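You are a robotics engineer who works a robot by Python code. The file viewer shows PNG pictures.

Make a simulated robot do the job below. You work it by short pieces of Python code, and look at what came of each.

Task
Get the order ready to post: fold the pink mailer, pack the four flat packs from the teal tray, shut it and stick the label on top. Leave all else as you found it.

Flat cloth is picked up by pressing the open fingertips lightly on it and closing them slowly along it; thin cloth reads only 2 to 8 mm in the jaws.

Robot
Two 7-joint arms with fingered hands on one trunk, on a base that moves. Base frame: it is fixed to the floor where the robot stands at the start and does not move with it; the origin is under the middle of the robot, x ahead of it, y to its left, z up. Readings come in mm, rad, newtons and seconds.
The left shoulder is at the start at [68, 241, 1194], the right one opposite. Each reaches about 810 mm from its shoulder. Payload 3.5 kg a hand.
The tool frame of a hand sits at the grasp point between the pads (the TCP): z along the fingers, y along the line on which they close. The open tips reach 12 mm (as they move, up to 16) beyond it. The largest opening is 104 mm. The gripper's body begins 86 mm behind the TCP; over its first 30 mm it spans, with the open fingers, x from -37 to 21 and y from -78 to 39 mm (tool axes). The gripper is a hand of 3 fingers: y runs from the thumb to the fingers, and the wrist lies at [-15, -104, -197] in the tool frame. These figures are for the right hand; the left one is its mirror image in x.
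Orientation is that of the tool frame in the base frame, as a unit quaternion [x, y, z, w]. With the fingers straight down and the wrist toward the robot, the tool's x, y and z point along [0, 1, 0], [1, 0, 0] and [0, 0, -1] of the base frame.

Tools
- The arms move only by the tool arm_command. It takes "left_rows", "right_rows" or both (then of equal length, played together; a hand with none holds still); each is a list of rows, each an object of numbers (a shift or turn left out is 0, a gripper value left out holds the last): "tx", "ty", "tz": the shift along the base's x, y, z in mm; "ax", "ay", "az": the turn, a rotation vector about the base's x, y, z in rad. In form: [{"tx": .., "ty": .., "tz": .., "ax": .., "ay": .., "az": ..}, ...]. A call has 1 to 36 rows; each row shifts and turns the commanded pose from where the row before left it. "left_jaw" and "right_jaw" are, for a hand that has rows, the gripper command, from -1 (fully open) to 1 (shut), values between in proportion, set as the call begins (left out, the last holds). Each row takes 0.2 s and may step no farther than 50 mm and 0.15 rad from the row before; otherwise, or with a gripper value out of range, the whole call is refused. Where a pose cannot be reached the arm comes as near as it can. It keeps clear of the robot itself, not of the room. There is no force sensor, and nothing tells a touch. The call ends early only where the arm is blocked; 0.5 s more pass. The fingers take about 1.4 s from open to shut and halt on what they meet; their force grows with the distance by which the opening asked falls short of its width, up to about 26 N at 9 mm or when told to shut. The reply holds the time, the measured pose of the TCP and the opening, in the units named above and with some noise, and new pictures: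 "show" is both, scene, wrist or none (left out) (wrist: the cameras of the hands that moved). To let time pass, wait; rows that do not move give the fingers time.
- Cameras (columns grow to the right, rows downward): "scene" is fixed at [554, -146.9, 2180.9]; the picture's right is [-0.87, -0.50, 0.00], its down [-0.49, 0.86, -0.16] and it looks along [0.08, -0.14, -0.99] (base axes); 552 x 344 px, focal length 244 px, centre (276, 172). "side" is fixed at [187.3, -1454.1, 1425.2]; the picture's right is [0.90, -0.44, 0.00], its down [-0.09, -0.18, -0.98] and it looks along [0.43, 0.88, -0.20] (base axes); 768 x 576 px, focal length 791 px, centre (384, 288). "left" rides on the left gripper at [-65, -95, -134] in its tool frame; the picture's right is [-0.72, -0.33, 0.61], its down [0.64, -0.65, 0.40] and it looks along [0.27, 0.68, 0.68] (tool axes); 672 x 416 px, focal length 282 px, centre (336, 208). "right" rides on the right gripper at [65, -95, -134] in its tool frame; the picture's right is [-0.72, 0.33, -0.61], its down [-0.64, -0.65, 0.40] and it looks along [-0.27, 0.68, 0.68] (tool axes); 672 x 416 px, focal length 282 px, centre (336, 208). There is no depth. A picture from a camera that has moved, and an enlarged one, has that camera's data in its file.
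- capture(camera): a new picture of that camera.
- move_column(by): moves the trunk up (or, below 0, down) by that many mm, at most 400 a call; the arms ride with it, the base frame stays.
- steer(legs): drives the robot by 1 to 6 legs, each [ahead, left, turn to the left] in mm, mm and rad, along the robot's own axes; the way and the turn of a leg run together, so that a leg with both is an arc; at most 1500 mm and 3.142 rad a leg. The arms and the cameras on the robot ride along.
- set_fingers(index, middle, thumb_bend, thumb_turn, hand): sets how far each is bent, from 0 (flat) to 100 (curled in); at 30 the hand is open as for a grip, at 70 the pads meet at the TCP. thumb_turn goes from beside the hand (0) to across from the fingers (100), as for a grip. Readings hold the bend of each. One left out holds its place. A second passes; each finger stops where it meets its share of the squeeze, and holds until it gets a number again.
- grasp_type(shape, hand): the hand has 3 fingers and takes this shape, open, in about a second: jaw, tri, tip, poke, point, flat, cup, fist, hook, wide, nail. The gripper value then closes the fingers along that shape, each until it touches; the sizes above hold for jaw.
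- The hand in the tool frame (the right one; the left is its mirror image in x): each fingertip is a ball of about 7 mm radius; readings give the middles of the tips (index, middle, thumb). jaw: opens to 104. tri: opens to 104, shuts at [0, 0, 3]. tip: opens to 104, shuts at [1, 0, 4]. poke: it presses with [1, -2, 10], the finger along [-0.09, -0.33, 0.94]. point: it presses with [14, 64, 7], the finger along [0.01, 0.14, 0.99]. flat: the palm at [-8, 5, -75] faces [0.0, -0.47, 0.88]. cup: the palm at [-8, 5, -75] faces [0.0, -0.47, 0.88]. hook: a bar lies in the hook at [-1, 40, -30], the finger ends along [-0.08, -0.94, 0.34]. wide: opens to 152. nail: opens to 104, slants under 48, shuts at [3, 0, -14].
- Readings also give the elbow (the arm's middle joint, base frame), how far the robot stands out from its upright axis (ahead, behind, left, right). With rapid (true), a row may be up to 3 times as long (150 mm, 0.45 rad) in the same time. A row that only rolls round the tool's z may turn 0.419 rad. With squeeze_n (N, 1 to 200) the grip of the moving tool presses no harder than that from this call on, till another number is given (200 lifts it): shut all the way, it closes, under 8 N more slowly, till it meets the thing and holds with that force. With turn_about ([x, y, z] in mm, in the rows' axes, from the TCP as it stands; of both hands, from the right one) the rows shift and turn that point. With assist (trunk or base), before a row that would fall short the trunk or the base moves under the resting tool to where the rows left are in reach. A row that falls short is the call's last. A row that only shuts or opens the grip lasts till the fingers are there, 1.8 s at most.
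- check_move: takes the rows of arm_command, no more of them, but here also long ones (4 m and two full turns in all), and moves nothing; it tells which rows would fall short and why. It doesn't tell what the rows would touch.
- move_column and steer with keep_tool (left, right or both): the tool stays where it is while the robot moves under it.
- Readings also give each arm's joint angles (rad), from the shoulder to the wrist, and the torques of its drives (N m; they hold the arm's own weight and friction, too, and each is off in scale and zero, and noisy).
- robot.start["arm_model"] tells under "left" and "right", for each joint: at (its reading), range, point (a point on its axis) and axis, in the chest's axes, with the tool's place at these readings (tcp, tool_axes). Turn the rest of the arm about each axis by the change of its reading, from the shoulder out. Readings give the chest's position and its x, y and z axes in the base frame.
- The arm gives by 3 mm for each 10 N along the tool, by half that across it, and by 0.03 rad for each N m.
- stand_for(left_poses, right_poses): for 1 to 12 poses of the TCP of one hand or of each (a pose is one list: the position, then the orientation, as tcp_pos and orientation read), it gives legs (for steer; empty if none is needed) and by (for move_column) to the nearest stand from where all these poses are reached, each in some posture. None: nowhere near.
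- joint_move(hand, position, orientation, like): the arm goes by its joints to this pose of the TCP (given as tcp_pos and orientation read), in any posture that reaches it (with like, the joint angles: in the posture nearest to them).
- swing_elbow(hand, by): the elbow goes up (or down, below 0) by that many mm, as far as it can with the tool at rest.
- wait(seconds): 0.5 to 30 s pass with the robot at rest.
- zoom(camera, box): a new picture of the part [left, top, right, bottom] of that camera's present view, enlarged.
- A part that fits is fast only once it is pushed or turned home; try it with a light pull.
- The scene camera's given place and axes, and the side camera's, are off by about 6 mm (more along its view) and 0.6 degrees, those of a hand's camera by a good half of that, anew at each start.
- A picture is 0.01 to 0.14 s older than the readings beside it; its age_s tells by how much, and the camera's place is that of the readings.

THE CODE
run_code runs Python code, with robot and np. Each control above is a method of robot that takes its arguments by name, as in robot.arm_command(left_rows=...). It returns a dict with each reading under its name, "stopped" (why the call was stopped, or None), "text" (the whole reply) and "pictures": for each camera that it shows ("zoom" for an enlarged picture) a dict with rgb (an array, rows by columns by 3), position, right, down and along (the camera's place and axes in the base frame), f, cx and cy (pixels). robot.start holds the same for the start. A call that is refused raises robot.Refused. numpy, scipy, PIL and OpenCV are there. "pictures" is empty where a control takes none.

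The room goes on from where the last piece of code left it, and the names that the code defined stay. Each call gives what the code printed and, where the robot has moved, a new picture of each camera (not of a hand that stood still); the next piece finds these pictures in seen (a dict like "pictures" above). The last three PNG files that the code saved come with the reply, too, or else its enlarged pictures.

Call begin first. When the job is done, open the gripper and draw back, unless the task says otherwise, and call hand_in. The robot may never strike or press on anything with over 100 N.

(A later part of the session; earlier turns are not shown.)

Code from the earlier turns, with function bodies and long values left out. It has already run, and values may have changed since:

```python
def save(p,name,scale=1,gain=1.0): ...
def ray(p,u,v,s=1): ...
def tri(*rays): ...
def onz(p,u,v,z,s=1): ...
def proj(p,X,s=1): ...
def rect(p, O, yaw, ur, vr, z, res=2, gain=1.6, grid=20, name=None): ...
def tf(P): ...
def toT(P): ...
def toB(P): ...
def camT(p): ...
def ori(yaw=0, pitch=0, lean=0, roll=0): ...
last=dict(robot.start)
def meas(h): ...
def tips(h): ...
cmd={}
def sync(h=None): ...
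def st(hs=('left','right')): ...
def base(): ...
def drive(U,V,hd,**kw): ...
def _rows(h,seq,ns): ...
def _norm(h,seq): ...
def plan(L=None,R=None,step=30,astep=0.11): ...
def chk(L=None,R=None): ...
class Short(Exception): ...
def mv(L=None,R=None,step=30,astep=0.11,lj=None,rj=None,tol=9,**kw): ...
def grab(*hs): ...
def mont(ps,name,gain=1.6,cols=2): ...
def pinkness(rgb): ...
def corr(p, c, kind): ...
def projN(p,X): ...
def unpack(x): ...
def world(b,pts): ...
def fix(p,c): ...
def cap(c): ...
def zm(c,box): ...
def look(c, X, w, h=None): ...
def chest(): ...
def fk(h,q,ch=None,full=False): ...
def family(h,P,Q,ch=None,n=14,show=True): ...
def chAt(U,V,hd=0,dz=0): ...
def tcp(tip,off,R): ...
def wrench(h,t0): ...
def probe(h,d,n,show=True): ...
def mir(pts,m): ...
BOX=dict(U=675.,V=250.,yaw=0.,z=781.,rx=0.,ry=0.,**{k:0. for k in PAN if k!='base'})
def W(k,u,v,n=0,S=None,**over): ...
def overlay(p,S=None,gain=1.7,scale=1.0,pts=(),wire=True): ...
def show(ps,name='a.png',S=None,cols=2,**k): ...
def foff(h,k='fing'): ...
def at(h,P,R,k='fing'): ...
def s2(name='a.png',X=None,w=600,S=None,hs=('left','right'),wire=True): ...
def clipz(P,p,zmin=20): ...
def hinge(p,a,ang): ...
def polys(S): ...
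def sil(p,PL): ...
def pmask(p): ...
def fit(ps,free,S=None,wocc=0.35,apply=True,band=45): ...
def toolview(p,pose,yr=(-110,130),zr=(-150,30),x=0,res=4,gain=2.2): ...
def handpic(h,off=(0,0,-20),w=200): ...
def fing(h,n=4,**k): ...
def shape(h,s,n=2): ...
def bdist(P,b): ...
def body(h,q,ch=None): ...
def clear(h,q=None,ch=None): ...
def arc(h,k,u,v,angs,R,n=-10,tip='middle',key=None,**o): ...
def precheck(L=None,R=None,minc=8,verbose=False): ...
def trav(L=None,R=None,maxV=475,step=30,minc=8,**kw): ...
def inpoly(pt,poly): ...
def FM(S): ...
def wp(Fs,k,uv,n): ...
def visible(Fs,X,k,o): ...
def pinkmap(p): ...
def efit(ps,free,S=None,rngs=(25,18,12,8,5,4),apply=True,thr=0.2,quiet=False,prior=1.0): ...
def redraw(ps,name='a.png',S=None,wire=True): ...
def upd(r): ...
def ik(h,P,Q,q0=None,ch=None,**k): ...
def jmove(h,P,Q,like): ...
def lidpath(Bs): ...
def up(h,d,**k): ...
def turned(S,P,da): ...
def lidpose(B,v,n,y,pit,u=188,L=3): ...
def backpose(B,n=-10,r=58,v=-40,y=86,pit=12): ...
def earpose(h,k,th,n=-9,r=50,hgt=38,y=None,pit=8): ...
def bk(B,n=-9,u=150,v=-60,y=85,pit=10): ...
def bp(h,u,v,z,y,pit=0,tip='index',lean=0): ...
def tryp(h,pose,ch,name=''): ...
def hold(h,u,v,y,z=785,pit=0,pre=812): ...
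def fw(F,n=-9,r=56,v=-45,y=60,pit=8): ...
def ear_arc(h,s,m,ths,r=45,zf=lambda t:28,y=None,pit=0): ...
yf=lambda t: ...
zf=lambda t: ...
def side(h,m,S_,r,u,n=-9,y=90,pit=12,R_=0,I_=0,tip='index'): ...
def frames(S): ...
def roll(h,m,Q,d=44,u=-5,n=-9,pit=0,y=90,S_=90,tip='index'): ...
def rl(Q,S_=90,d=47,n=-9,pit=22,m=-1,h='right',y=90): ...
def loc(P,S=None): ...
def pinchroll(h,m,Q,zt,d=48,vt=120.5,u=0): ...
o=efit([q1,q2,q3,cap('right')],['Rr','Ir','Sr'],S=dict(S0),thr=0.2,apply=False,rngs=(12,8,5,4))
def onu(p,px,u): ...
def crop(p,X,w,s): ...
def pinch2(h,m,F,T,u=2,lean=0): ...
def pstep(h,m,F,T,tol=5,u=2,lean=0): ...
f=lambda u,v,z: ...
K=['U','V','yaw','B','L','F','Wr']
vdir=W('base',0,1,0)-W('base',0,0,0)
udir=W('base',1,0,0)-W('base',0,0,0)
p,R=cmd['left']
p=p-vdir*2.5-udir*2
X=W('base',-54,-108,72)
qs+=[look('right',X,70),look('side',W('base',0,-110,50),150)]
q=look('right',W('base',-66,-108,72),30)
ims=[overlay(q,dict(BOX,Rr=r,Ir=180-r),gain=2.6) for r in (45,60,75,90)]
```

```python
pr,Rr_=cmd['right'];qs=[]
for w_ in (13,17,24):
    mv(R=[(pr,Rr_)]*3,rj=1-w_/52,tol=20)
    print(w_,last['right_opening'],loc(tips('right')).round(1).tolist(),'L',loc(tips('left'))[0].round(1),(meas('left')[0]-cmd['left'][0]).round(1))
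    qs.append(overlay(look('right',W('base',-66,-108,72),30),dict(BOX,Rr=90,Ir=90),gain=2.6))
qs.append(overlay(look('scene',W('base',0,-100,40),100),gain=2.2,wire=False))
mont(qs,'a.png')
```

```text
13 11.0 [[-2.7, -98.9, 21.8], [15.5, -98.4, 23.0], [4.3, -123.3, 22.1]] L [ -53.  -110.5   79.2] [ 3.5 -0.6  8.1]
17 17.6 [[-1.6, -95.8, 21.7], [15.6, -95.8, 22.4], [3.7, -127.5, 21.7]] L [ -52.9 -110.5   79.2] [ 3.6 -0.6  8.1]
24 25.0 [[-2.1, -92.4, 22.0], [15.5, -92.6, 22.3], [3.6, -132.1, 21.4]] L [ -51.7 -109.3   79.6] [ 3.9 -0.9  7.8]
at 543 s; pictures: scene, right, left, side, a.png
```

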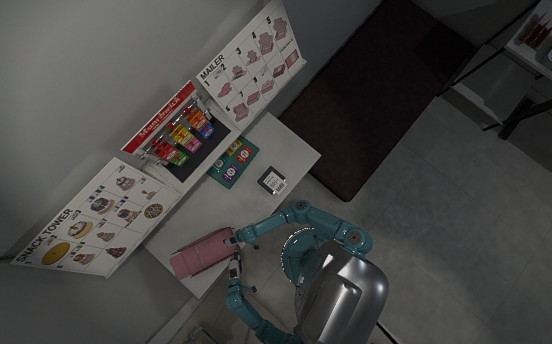

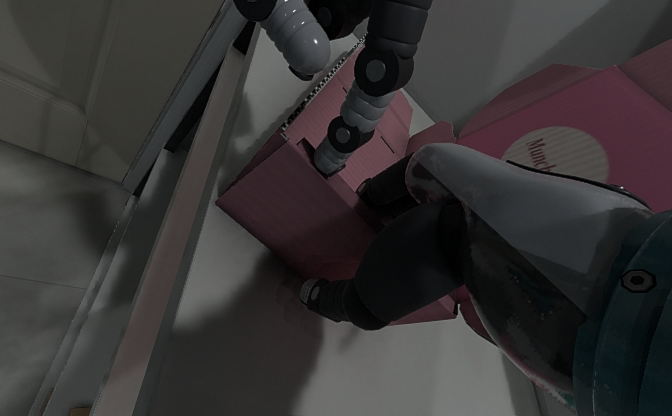

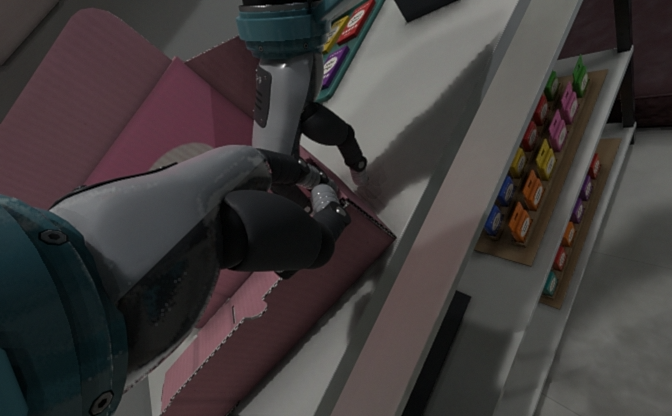

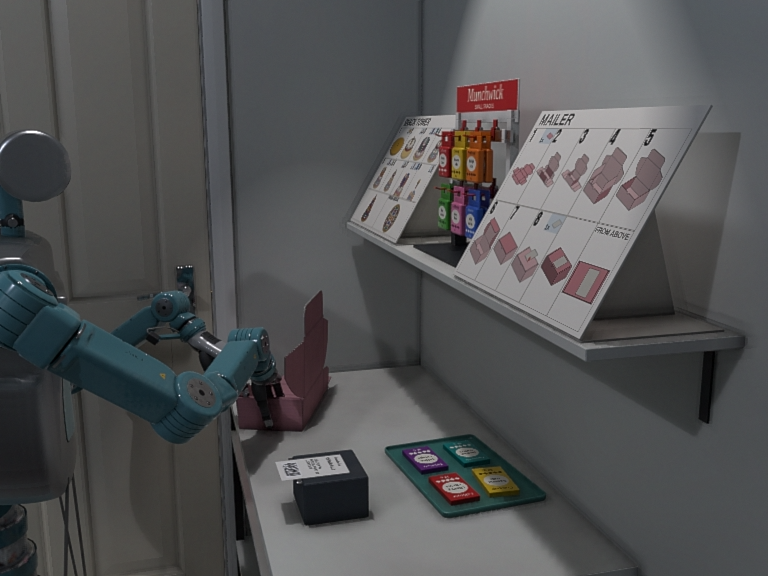

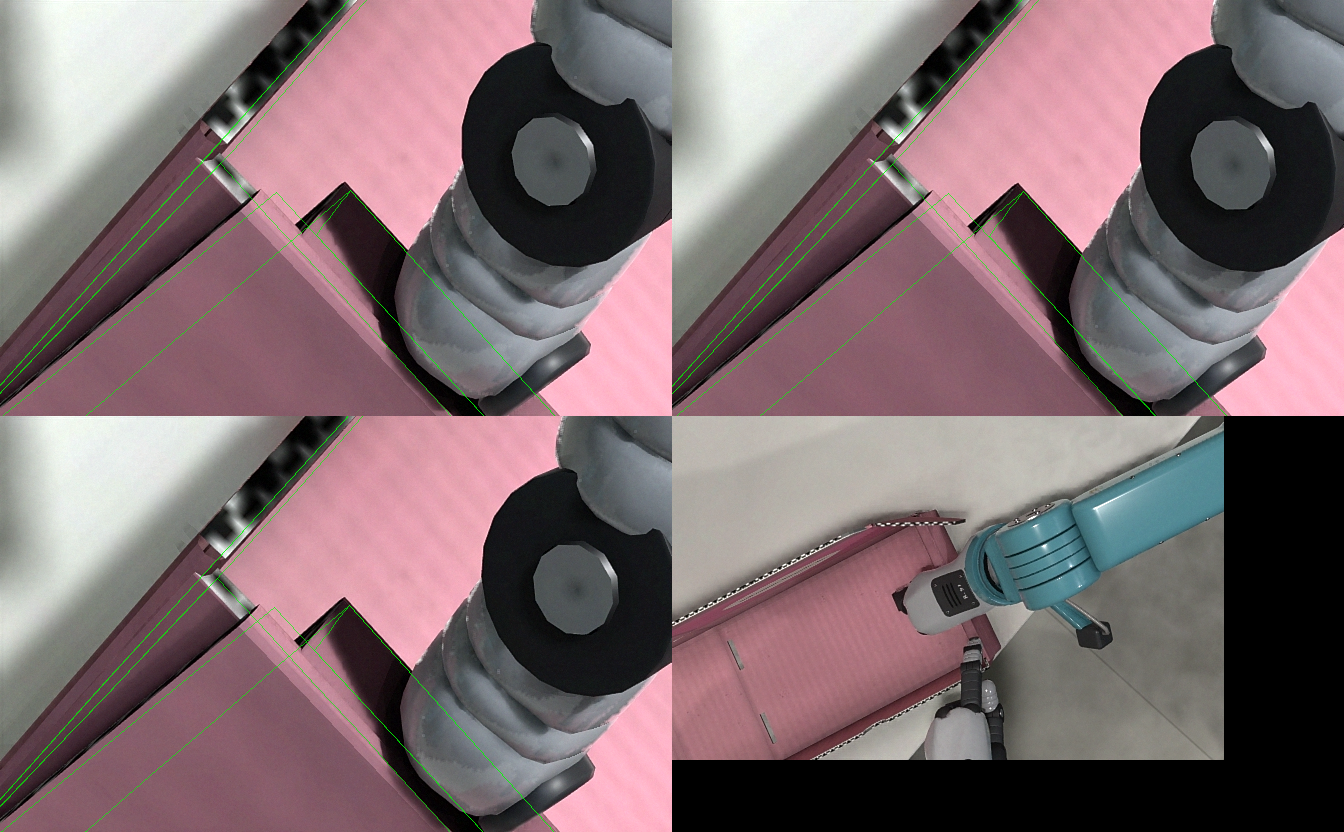

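```python
mv(R=[(pr+vdir*8,Rr_)]*3,rj=1-48/52,tol=20,step=3)
print(loc(tips('right')).round(1).tolist())
qs=[look('scene',W('base',0,-100,40),100),look('left',W('base',-30,-100,30),150)]
mont([crop(qs[0],W('base',0,-100,40),170,700),qs[1]],'a.png',gain=2.4)
```

```text
[[-1.9, -72.0, 23.4], [15.6, -71.0, 24.6], [2.5, -134.4, 22.0]]
at 544 s; pictures: scene, right, left, side, a.png
```

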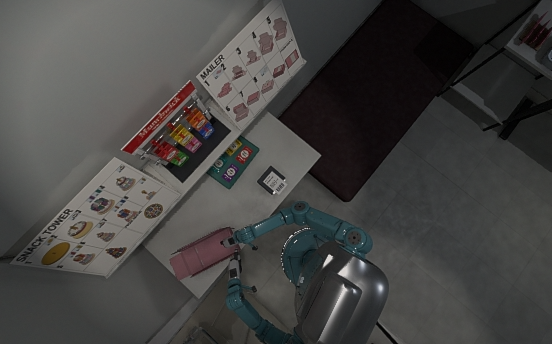

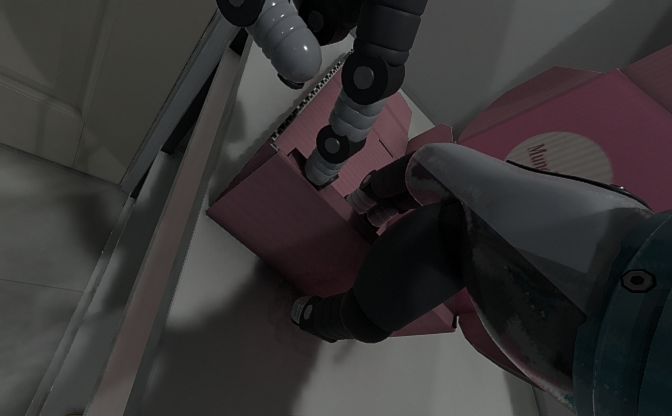

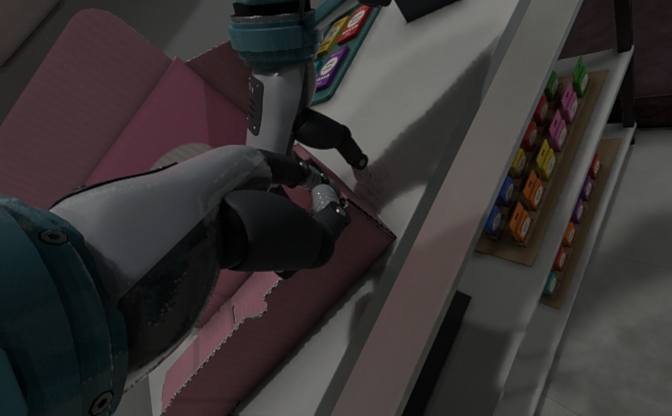

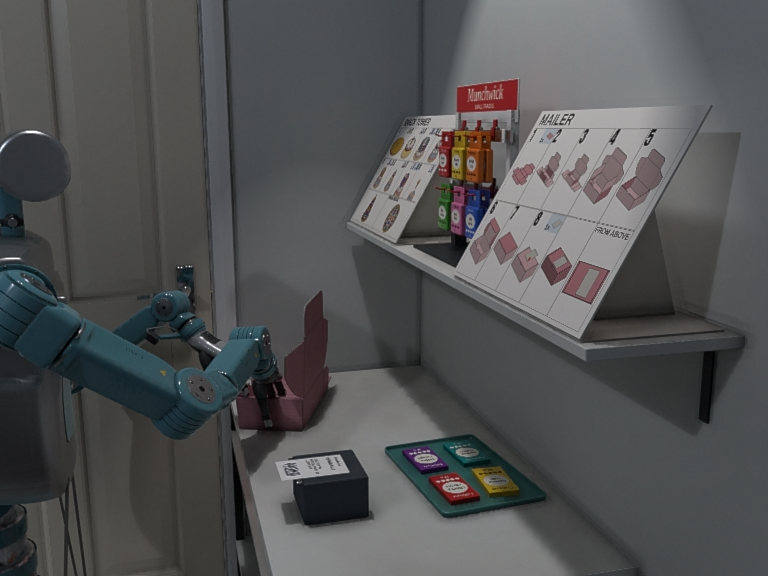

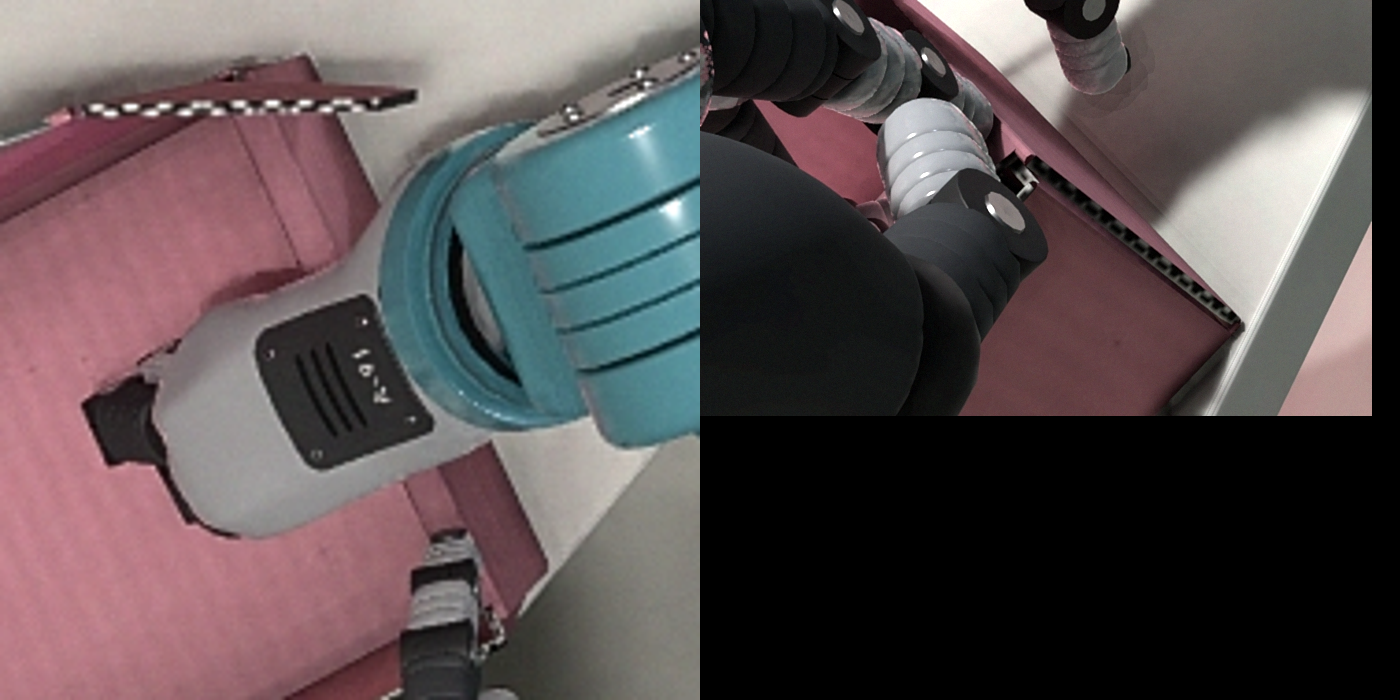

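```python
mv(R=[(pr+vdir*2,Rr_)]*3,rj=1-24/52,tol=20,step=3)
print(loc(tips('right')).round(1).tolist())
mv(L=(p+[0,0,10],R),step=5,tol=20)
trav(L=[bp('left',-70,-60,150,-10,5),(W('base',-20,20,130),ori(BOX['yaw']+5,0))],maxV=480)
shape('left','jaw');mv(L=[(None,)]*3,lj=1-46/52)
mv(L=(W('base',0,25,45),ori(BOX['yaw']+5,0)))
ps=s2('a.png');efit(ps,K,thr=0.25)
q=look('left',W('base',-36,-106,3),60);q2=look('left',W('base',0,-100,25),190)
mont([q,q2,look('right',W('base',-66,-108,72),40)],'a.png',gain=2.6)
```

```text
[[-0.2, -90.3, 20.7], [16.3, -89.4, 23.8], [4.3, -127.4, 21.5]]
{'left': ((60, 'handle', 'elbow'), [350.0, 434.0, 965.0])}
efit U=685.7 V=331.2 yaw=-23.8 B=85.2 L=-0.2 F=86.4 Wr=24.5 inl 423 / 647
at 555 s; pictures: scene, right, left, side, a.png
```

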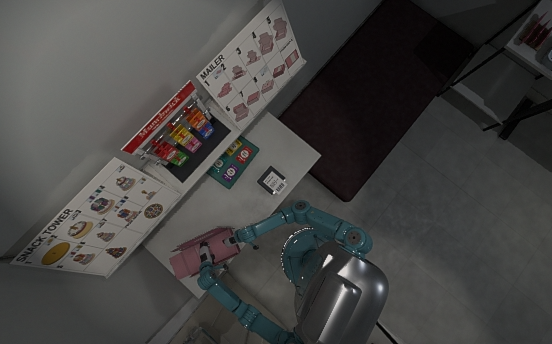

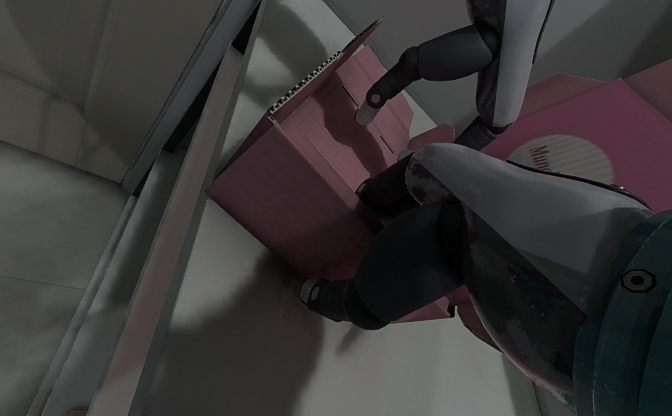

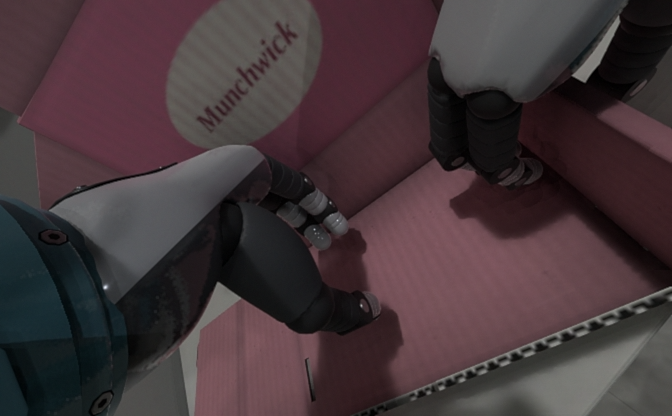

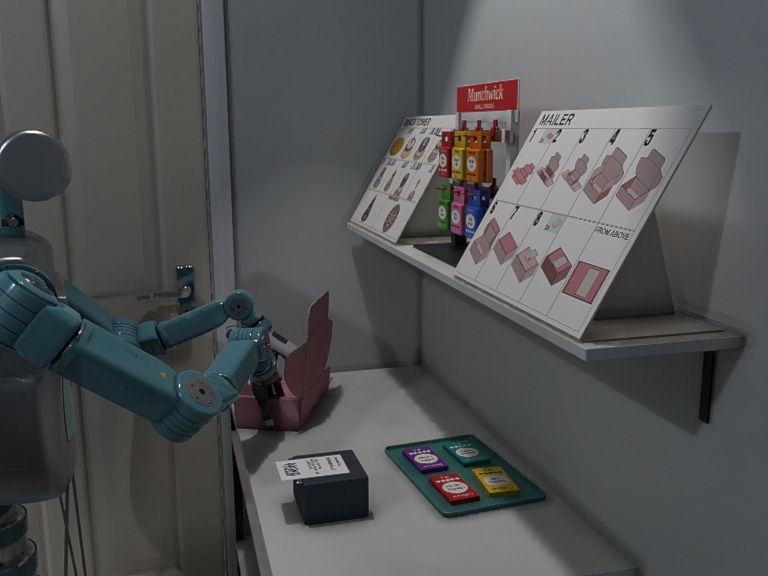

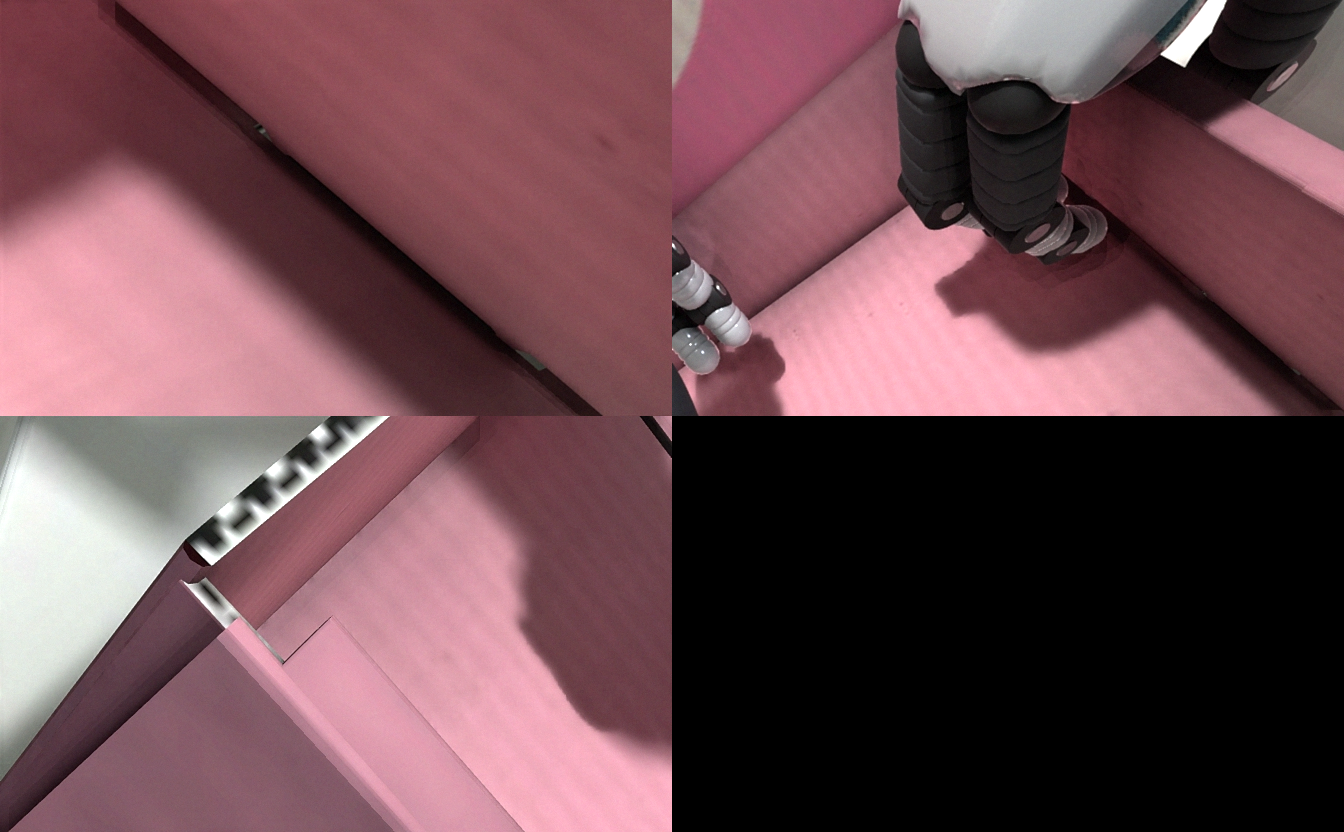

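```python
BOX.update(Sr=90,Rr=88,Ir=92,Qr=0,Fer=90,Ber=90)
mv(R=[(None,)]*2,rj=1-50/52)
mv(R=(cmd['right'][0]+[0,0,95],),step=15)
upd(robot.wait(seconds=1.5))
q=look('left',W('base',-36,-106,3),50);q1=look('left',W('base',36,-106,3),50);q2=look('left',W('base',0,-100,25),190)
mont([q,q1,q2,look('side',W('base',0,-110,50),150)],'b.png',gain=3.0)
ps=s2('a.png');efit(ps,K+['Sr'],thr=0.25);redraw(ps)
```

```text
efit U=685.6 V=331.2 yaw=-23.7 B=85.2 L=-0.5 F=86.5 Wr=27.3 Sr=90.4 inl 534 / 725
at 560 s; pictures: scene, right, side, b.png, a.png
```

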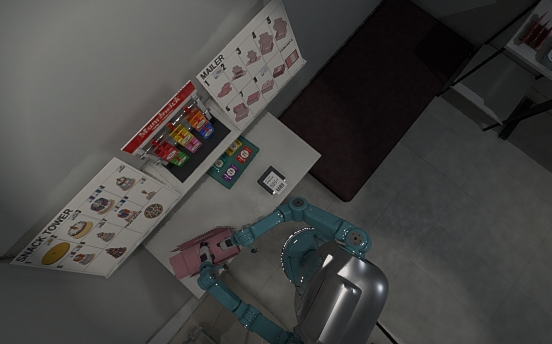

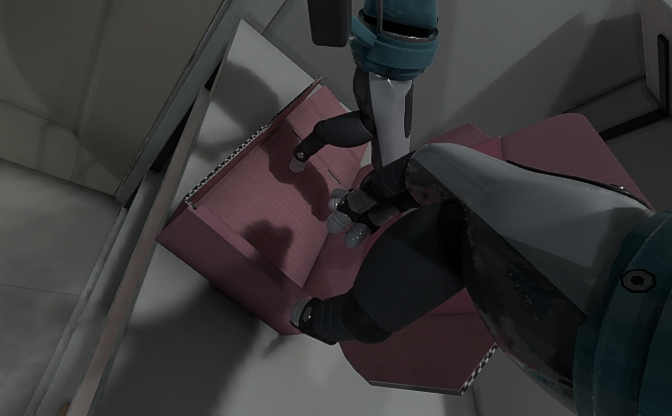

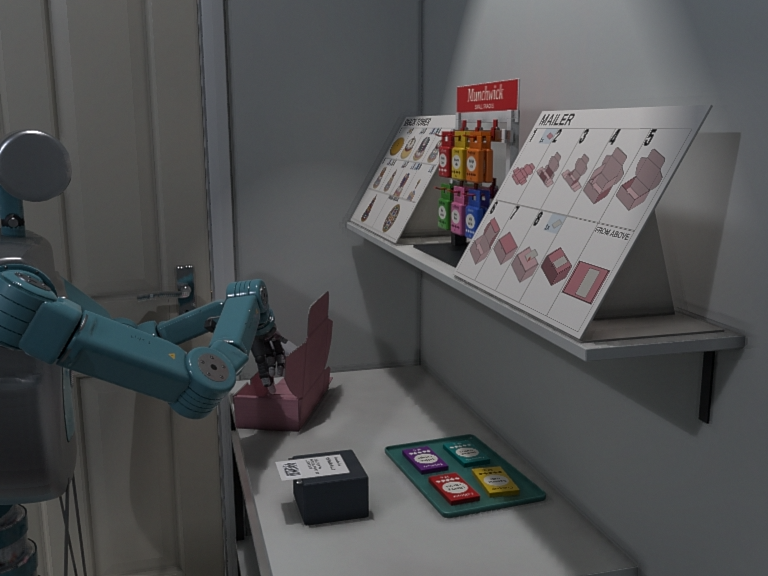

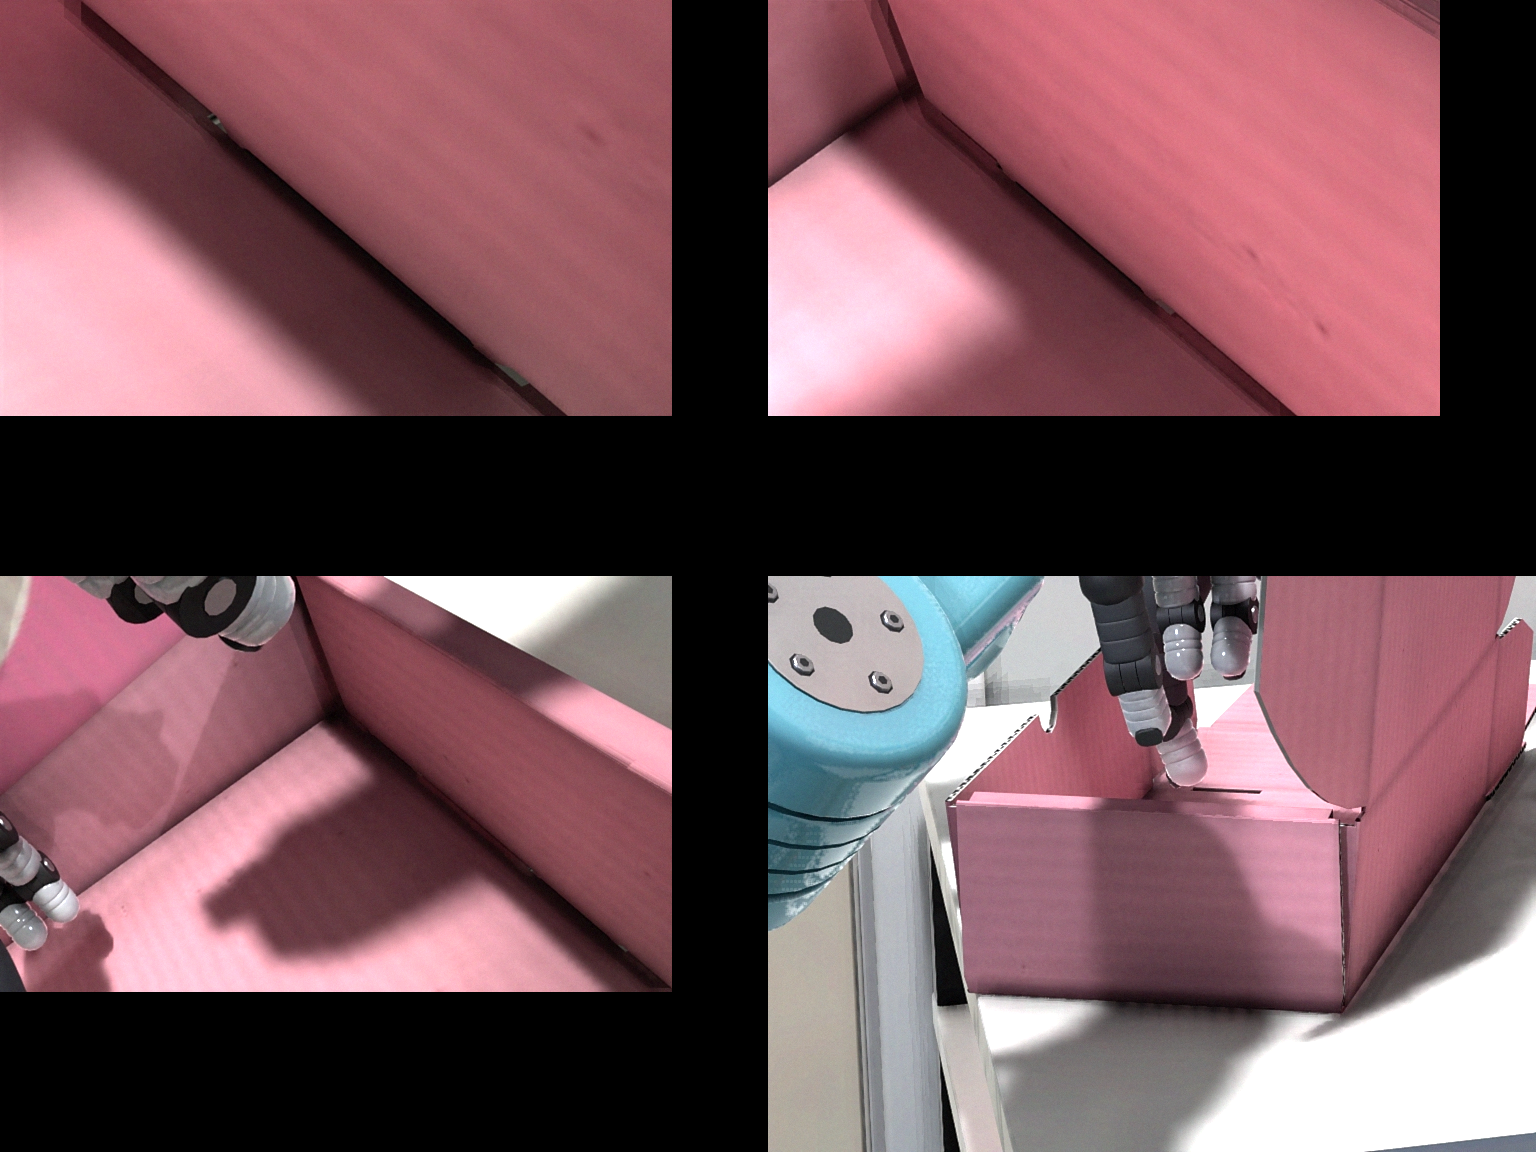

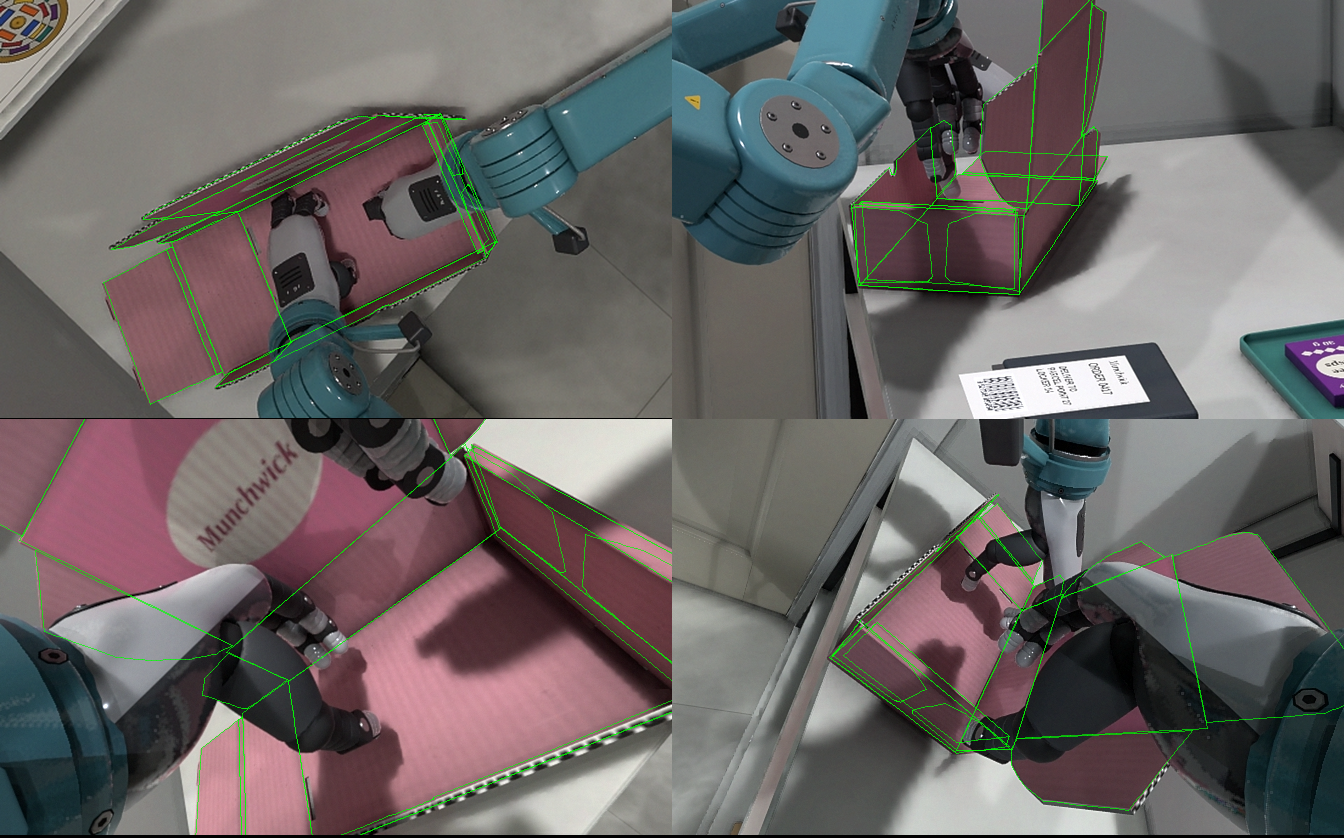

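```python
mv(L=(W('base',-10,25,130),))
trav(L=[((560,380,960),ori(-10,10))],maxV=480)
def boxpose(h,S,u,v,z,y,pit=0,lean=0): return (W('base',u,v,z,S=S),ori(S['yaw']+y,pit,lean))
S1=dict(BOX,U=755,V=220,yaw=0)
def interp(S0,S1,n): return [dict(S0,**{k:S0[k]+(S1[k]-S0[k])*i/n for k in('U','V','yaw')}) for i in range(1,n+1)]
path=[boxpose('right',S,0,-109,45,90) for S in interp(BOX,S1,6)]
precheck(R=[boxpose('right',BOX,0,-109,110,90),boxpose('right',BOX,0,-109,45,90)]+path,verbose=True)
mv(R=[boxpose('right',BOX,0,-109,110,90),boxpose('right',BOX,0,-109,45,90)],rj=1-36/52,step=15)
mv(R=[(None,)]*4,rj=1,squeeze_n=20)
print(last['right_opening'],loc(tips('right')).round(1).tolist())
mv(R=path[:3],step=10,astep=0.04)
S=interp(BOX,S1,6)[2];ps=s2('a.png',S=S);efit(ps,K,thr=0.25,S=S,apply=False);print(S['U'],S['V'],S['yaw'])
```

```text
{'left': ((57, 'handle', 'fore'), [256.0, 469.0, 920.0])}
right min clear (113, 'table', 'palm') margin 26 end elbow [ 518. -111. 1055.] [ 76.   3. -48.  31.  78. -71. -67.]
4.2 [[-9.4, -102.2, 40.9], [9.7, -101.2, 41.4], [-1.1, -121.0, 41.4]]
efit U=703.2 V=275.8 yaw=-4.4 B=83.0 L=2.9 F=84.4 Wr=26.3 inl 562 / 861
720.3 275.6 -11.85
at 570 s; pictures: scene, right, left, side, a.png
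```

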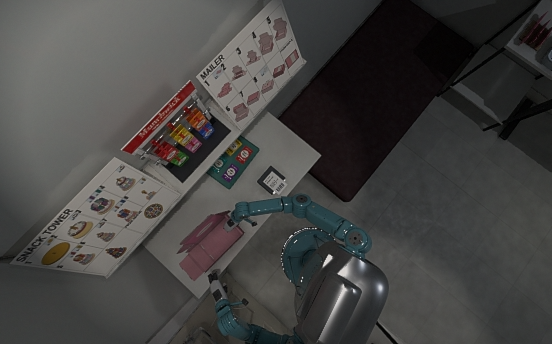

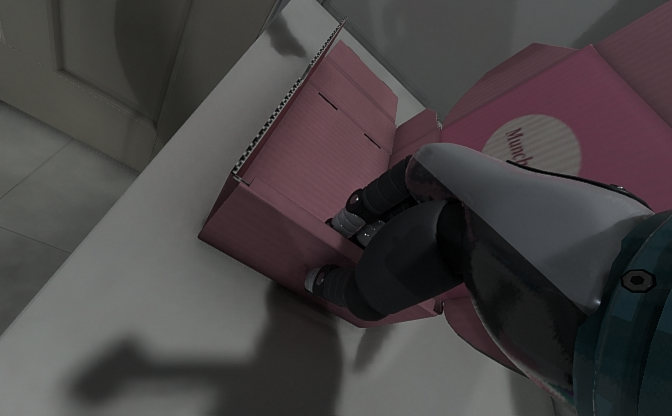

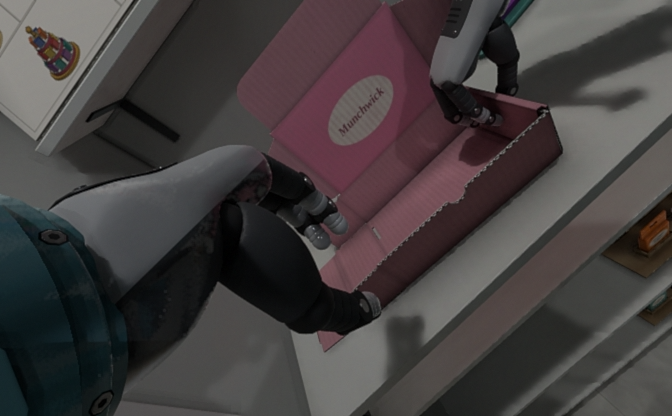

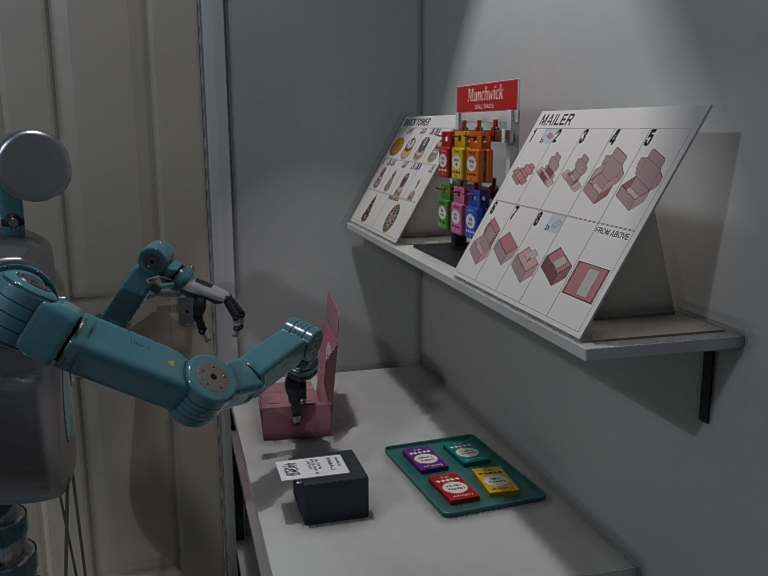

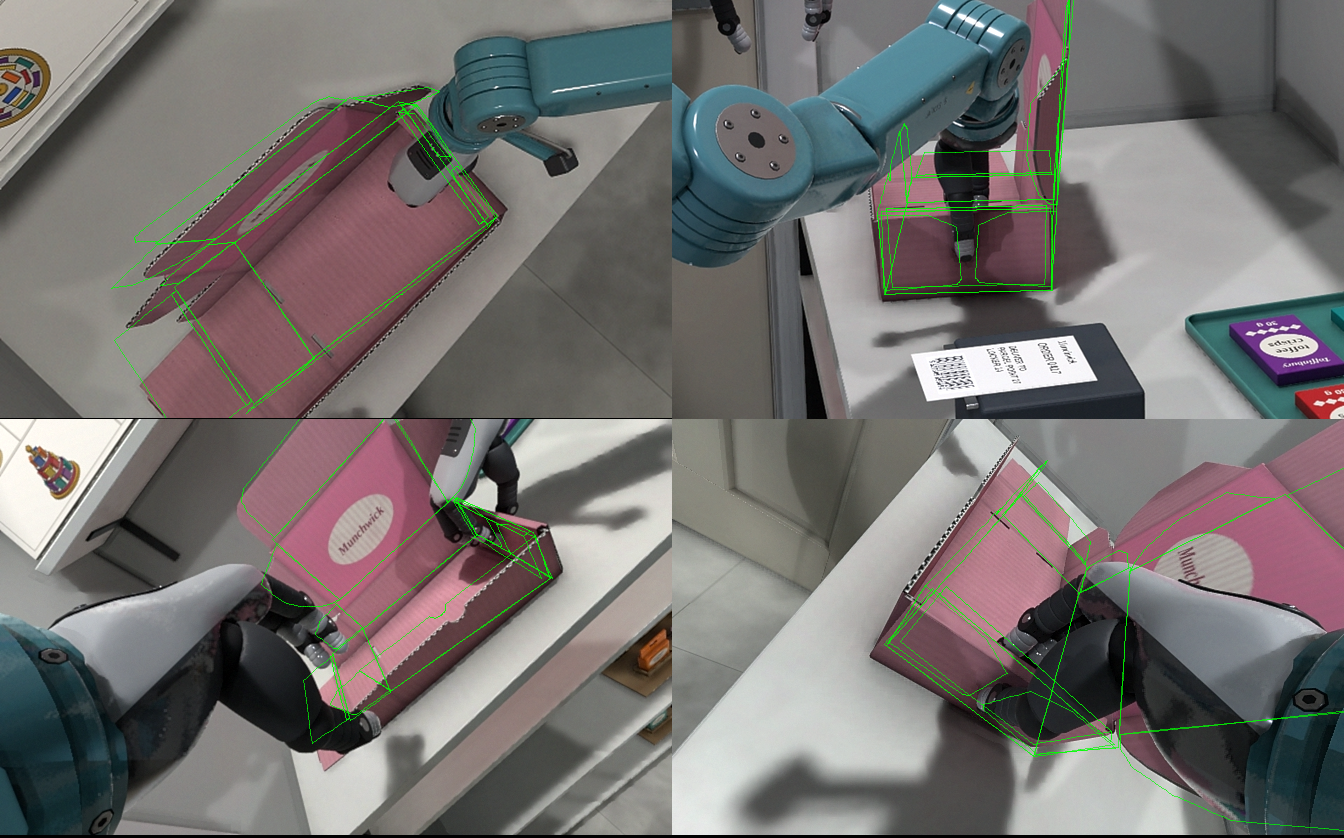

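```python
S2=dict(BOX,U=775,V=225,yaw=0)
p2=[boxpose('right',dict(S2),0,-109,43.5,90)]
precheck(R=p2,verbose=True)
mv(R=p2,step=10,astep=0.04)
S=dict(BOX,U=750,V=222,yaw=12);ps=s2('a.png',S=S)
o=efit(ps,['U','V','yaw'],thr=0.25,S=S,apply=False);S.update(o);o=efit(ps,K+['rx','ry','z'],thr=0.25,S=S,apply=False);S.update(o);redraw(ps,S=S);st(['right'])
```

```text
Traceback (most recent call last):
  File "code112", line 3, in <module>
    precheck(R=p2,verbose=True)
    ~~~~~~~~^^^^^^^^^^^^^^^^^^^
  File "code36", line 7, in precheck
    if e>0.01: raise Short(f'unreachable {h} {P} q={np.degrees(q).round()}')
               ^^^^^^^^^^^^^^^^^^^^^^^^^^^^^^^^^^^^^^^^^^^^^^^^^^^^^^^^^^^^^
Short: unreachable right [775.  116.  824.5] q=[ 85.  -7. -45.   2.  80. -69. -83.]
at 570 s; pictures: none, as the robot has not moved
```

```python
p0,R0_=cmd['right'];print(p0)
p2=[(np.array([740,105,p0[2]-1]),ori(80,0))]
precheck(R=p2,verbose=True)
mv(R=p2,step=10,astep=0.04)
S=dict(BOX,U=730,V=213,yaw=4);ps=s2('a.png',S=S)
o=efit(ps,['U','V','yaw'],thr=0.25,S=S,apply=False);S.update(o);o=efit(ps,K+['rx','ry','z'],thr=0.25,S=S,apply=False);S.update(o);redraw(ps,S=S);st(['right'])
```

```text
[697.9 168.9 826. ]
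right min clear (112, 'table', 'palm') margin 32 end elbow [ 505. -157. 1015.] [ 67.  12. -47.  55.  70. -68. -45.]
efit U=748.5 V=211.4 yaw=-6.3 inl 559 / 903
efit U=748.9 V=212.2 yaw=-6.3 B=84.9 L=1.5 F=83.5 Wr=25.7 rx=0.0 ry=0.9 z=778.9 inl 742 / 922
right tcp [739.3 104.4 827.4] err [-0.7 -0.6  2.4] rot err 0.4 open 4.3 elbow [ 505.3 -158.7 1015.2] q [ 67.  11. -47.  54.  69. -69. -46.]
   tips [[731.2, 111.1, 823.7], [750.2, 110.1, 824.5], [734.0, 92.5, 824.9]] bend [70.0, 70.0, 65.0, 100.0]
at 572 s; pictures: scene, right, side, a.png
```

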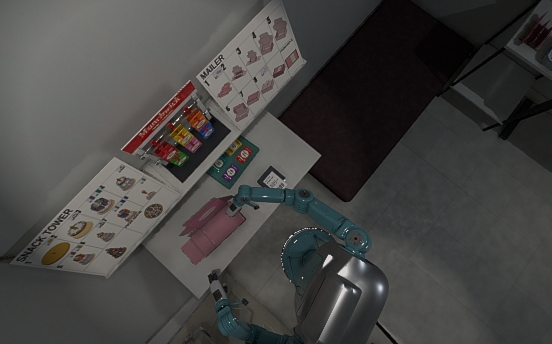

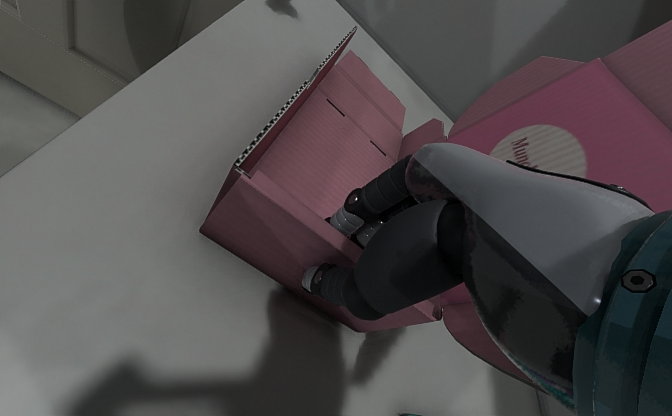

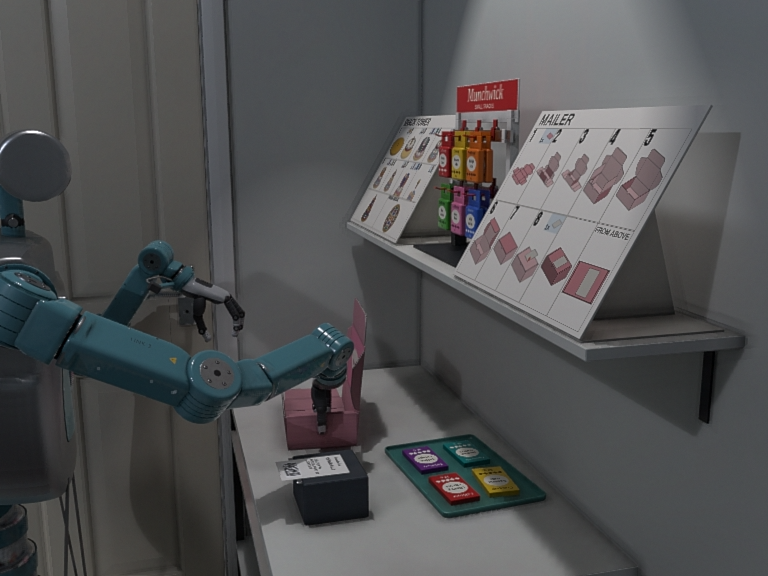

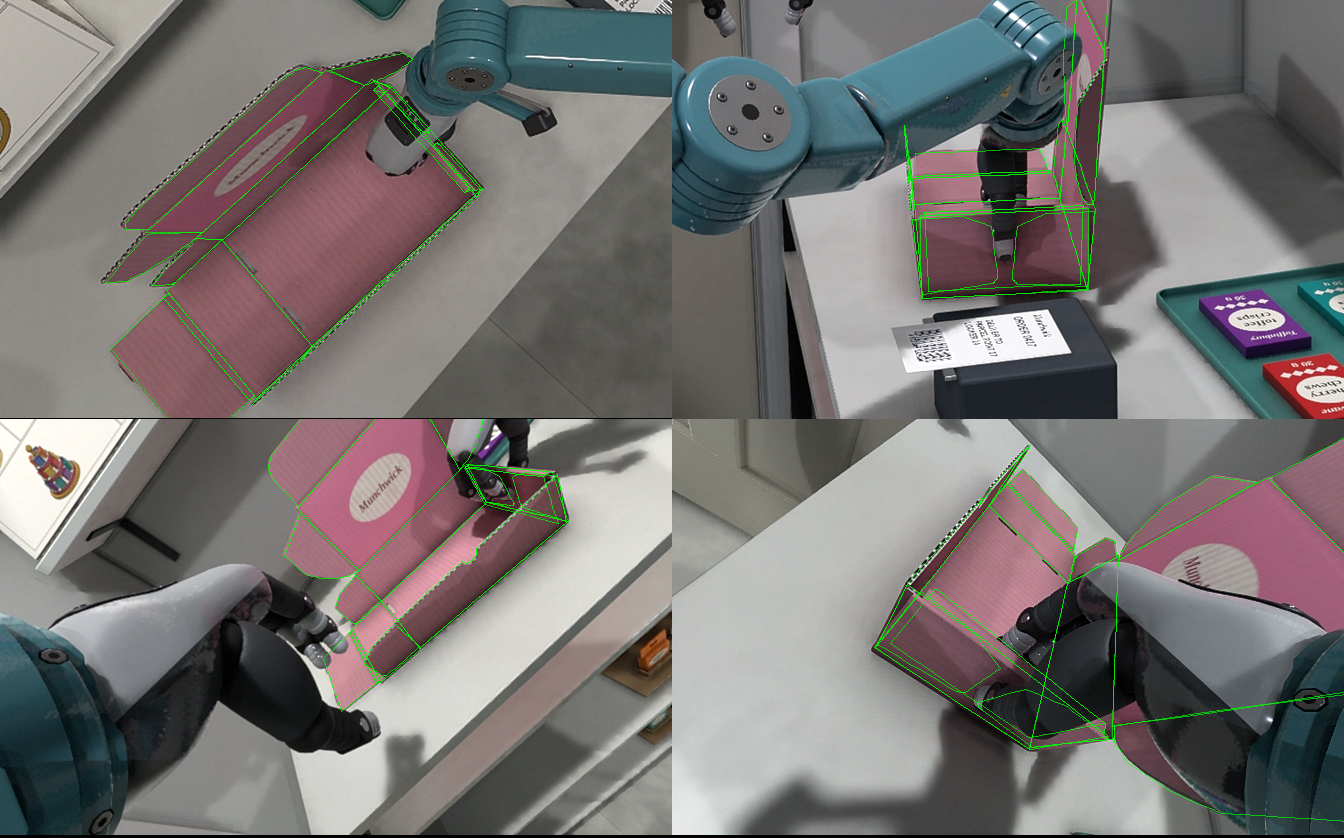

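```python
BOX.update({k:S[k] for k in K})
mv(R=[(None,)]*3,rj=1-16/52);mv(R=[(None,)]*3,rj=1-40/52)
mv(R=(cmd['right'][0]+[0,0,75],),step=15)
ps=s2('a.png');efit(ps,K,thr=0.25)
qs=[look('left',W('base',0,-100,25),190),look('right',W('base',-50,-108,72),90)];mont(qs,'b.png',gain=2.4)
S1=dict(BOX,U=770,V=205,yaw=70)
vg=-45
path=[boxpose('right',S,-73,vg,42,0) for S in interp(BOX,S1,10)]
pre=[boxpose('right',BOX,-20,-90,125,60),boxpose('right',BOX,-73,vg,120,0),boxpose('right',BOX,-73,vg,42,0)]
precheck(R=pre+path,verbose=True)
precheck(L=[((525,385,965),ori(-10,10))],verbose=True)
```

```text
efit U=749.5 V=211.5 yaw=-6.5 B=83.6 L=2.0 F=85.5 Wr=25.7 inl 671 / 940
right min clear (110, 'table', 'palm') margin 11 end elbow [ 518. -107. 1060.] [ 77.   3. -55.  30.  77. -58. -47.]
left min clear (59, 'handle', 'fore') margin 7 end elbow [231. 477. 919.] [  27.   30.    4.  137.   43. -100.    9.]
at 576 s; pictures: scene, right, side, a.png, b.png
```

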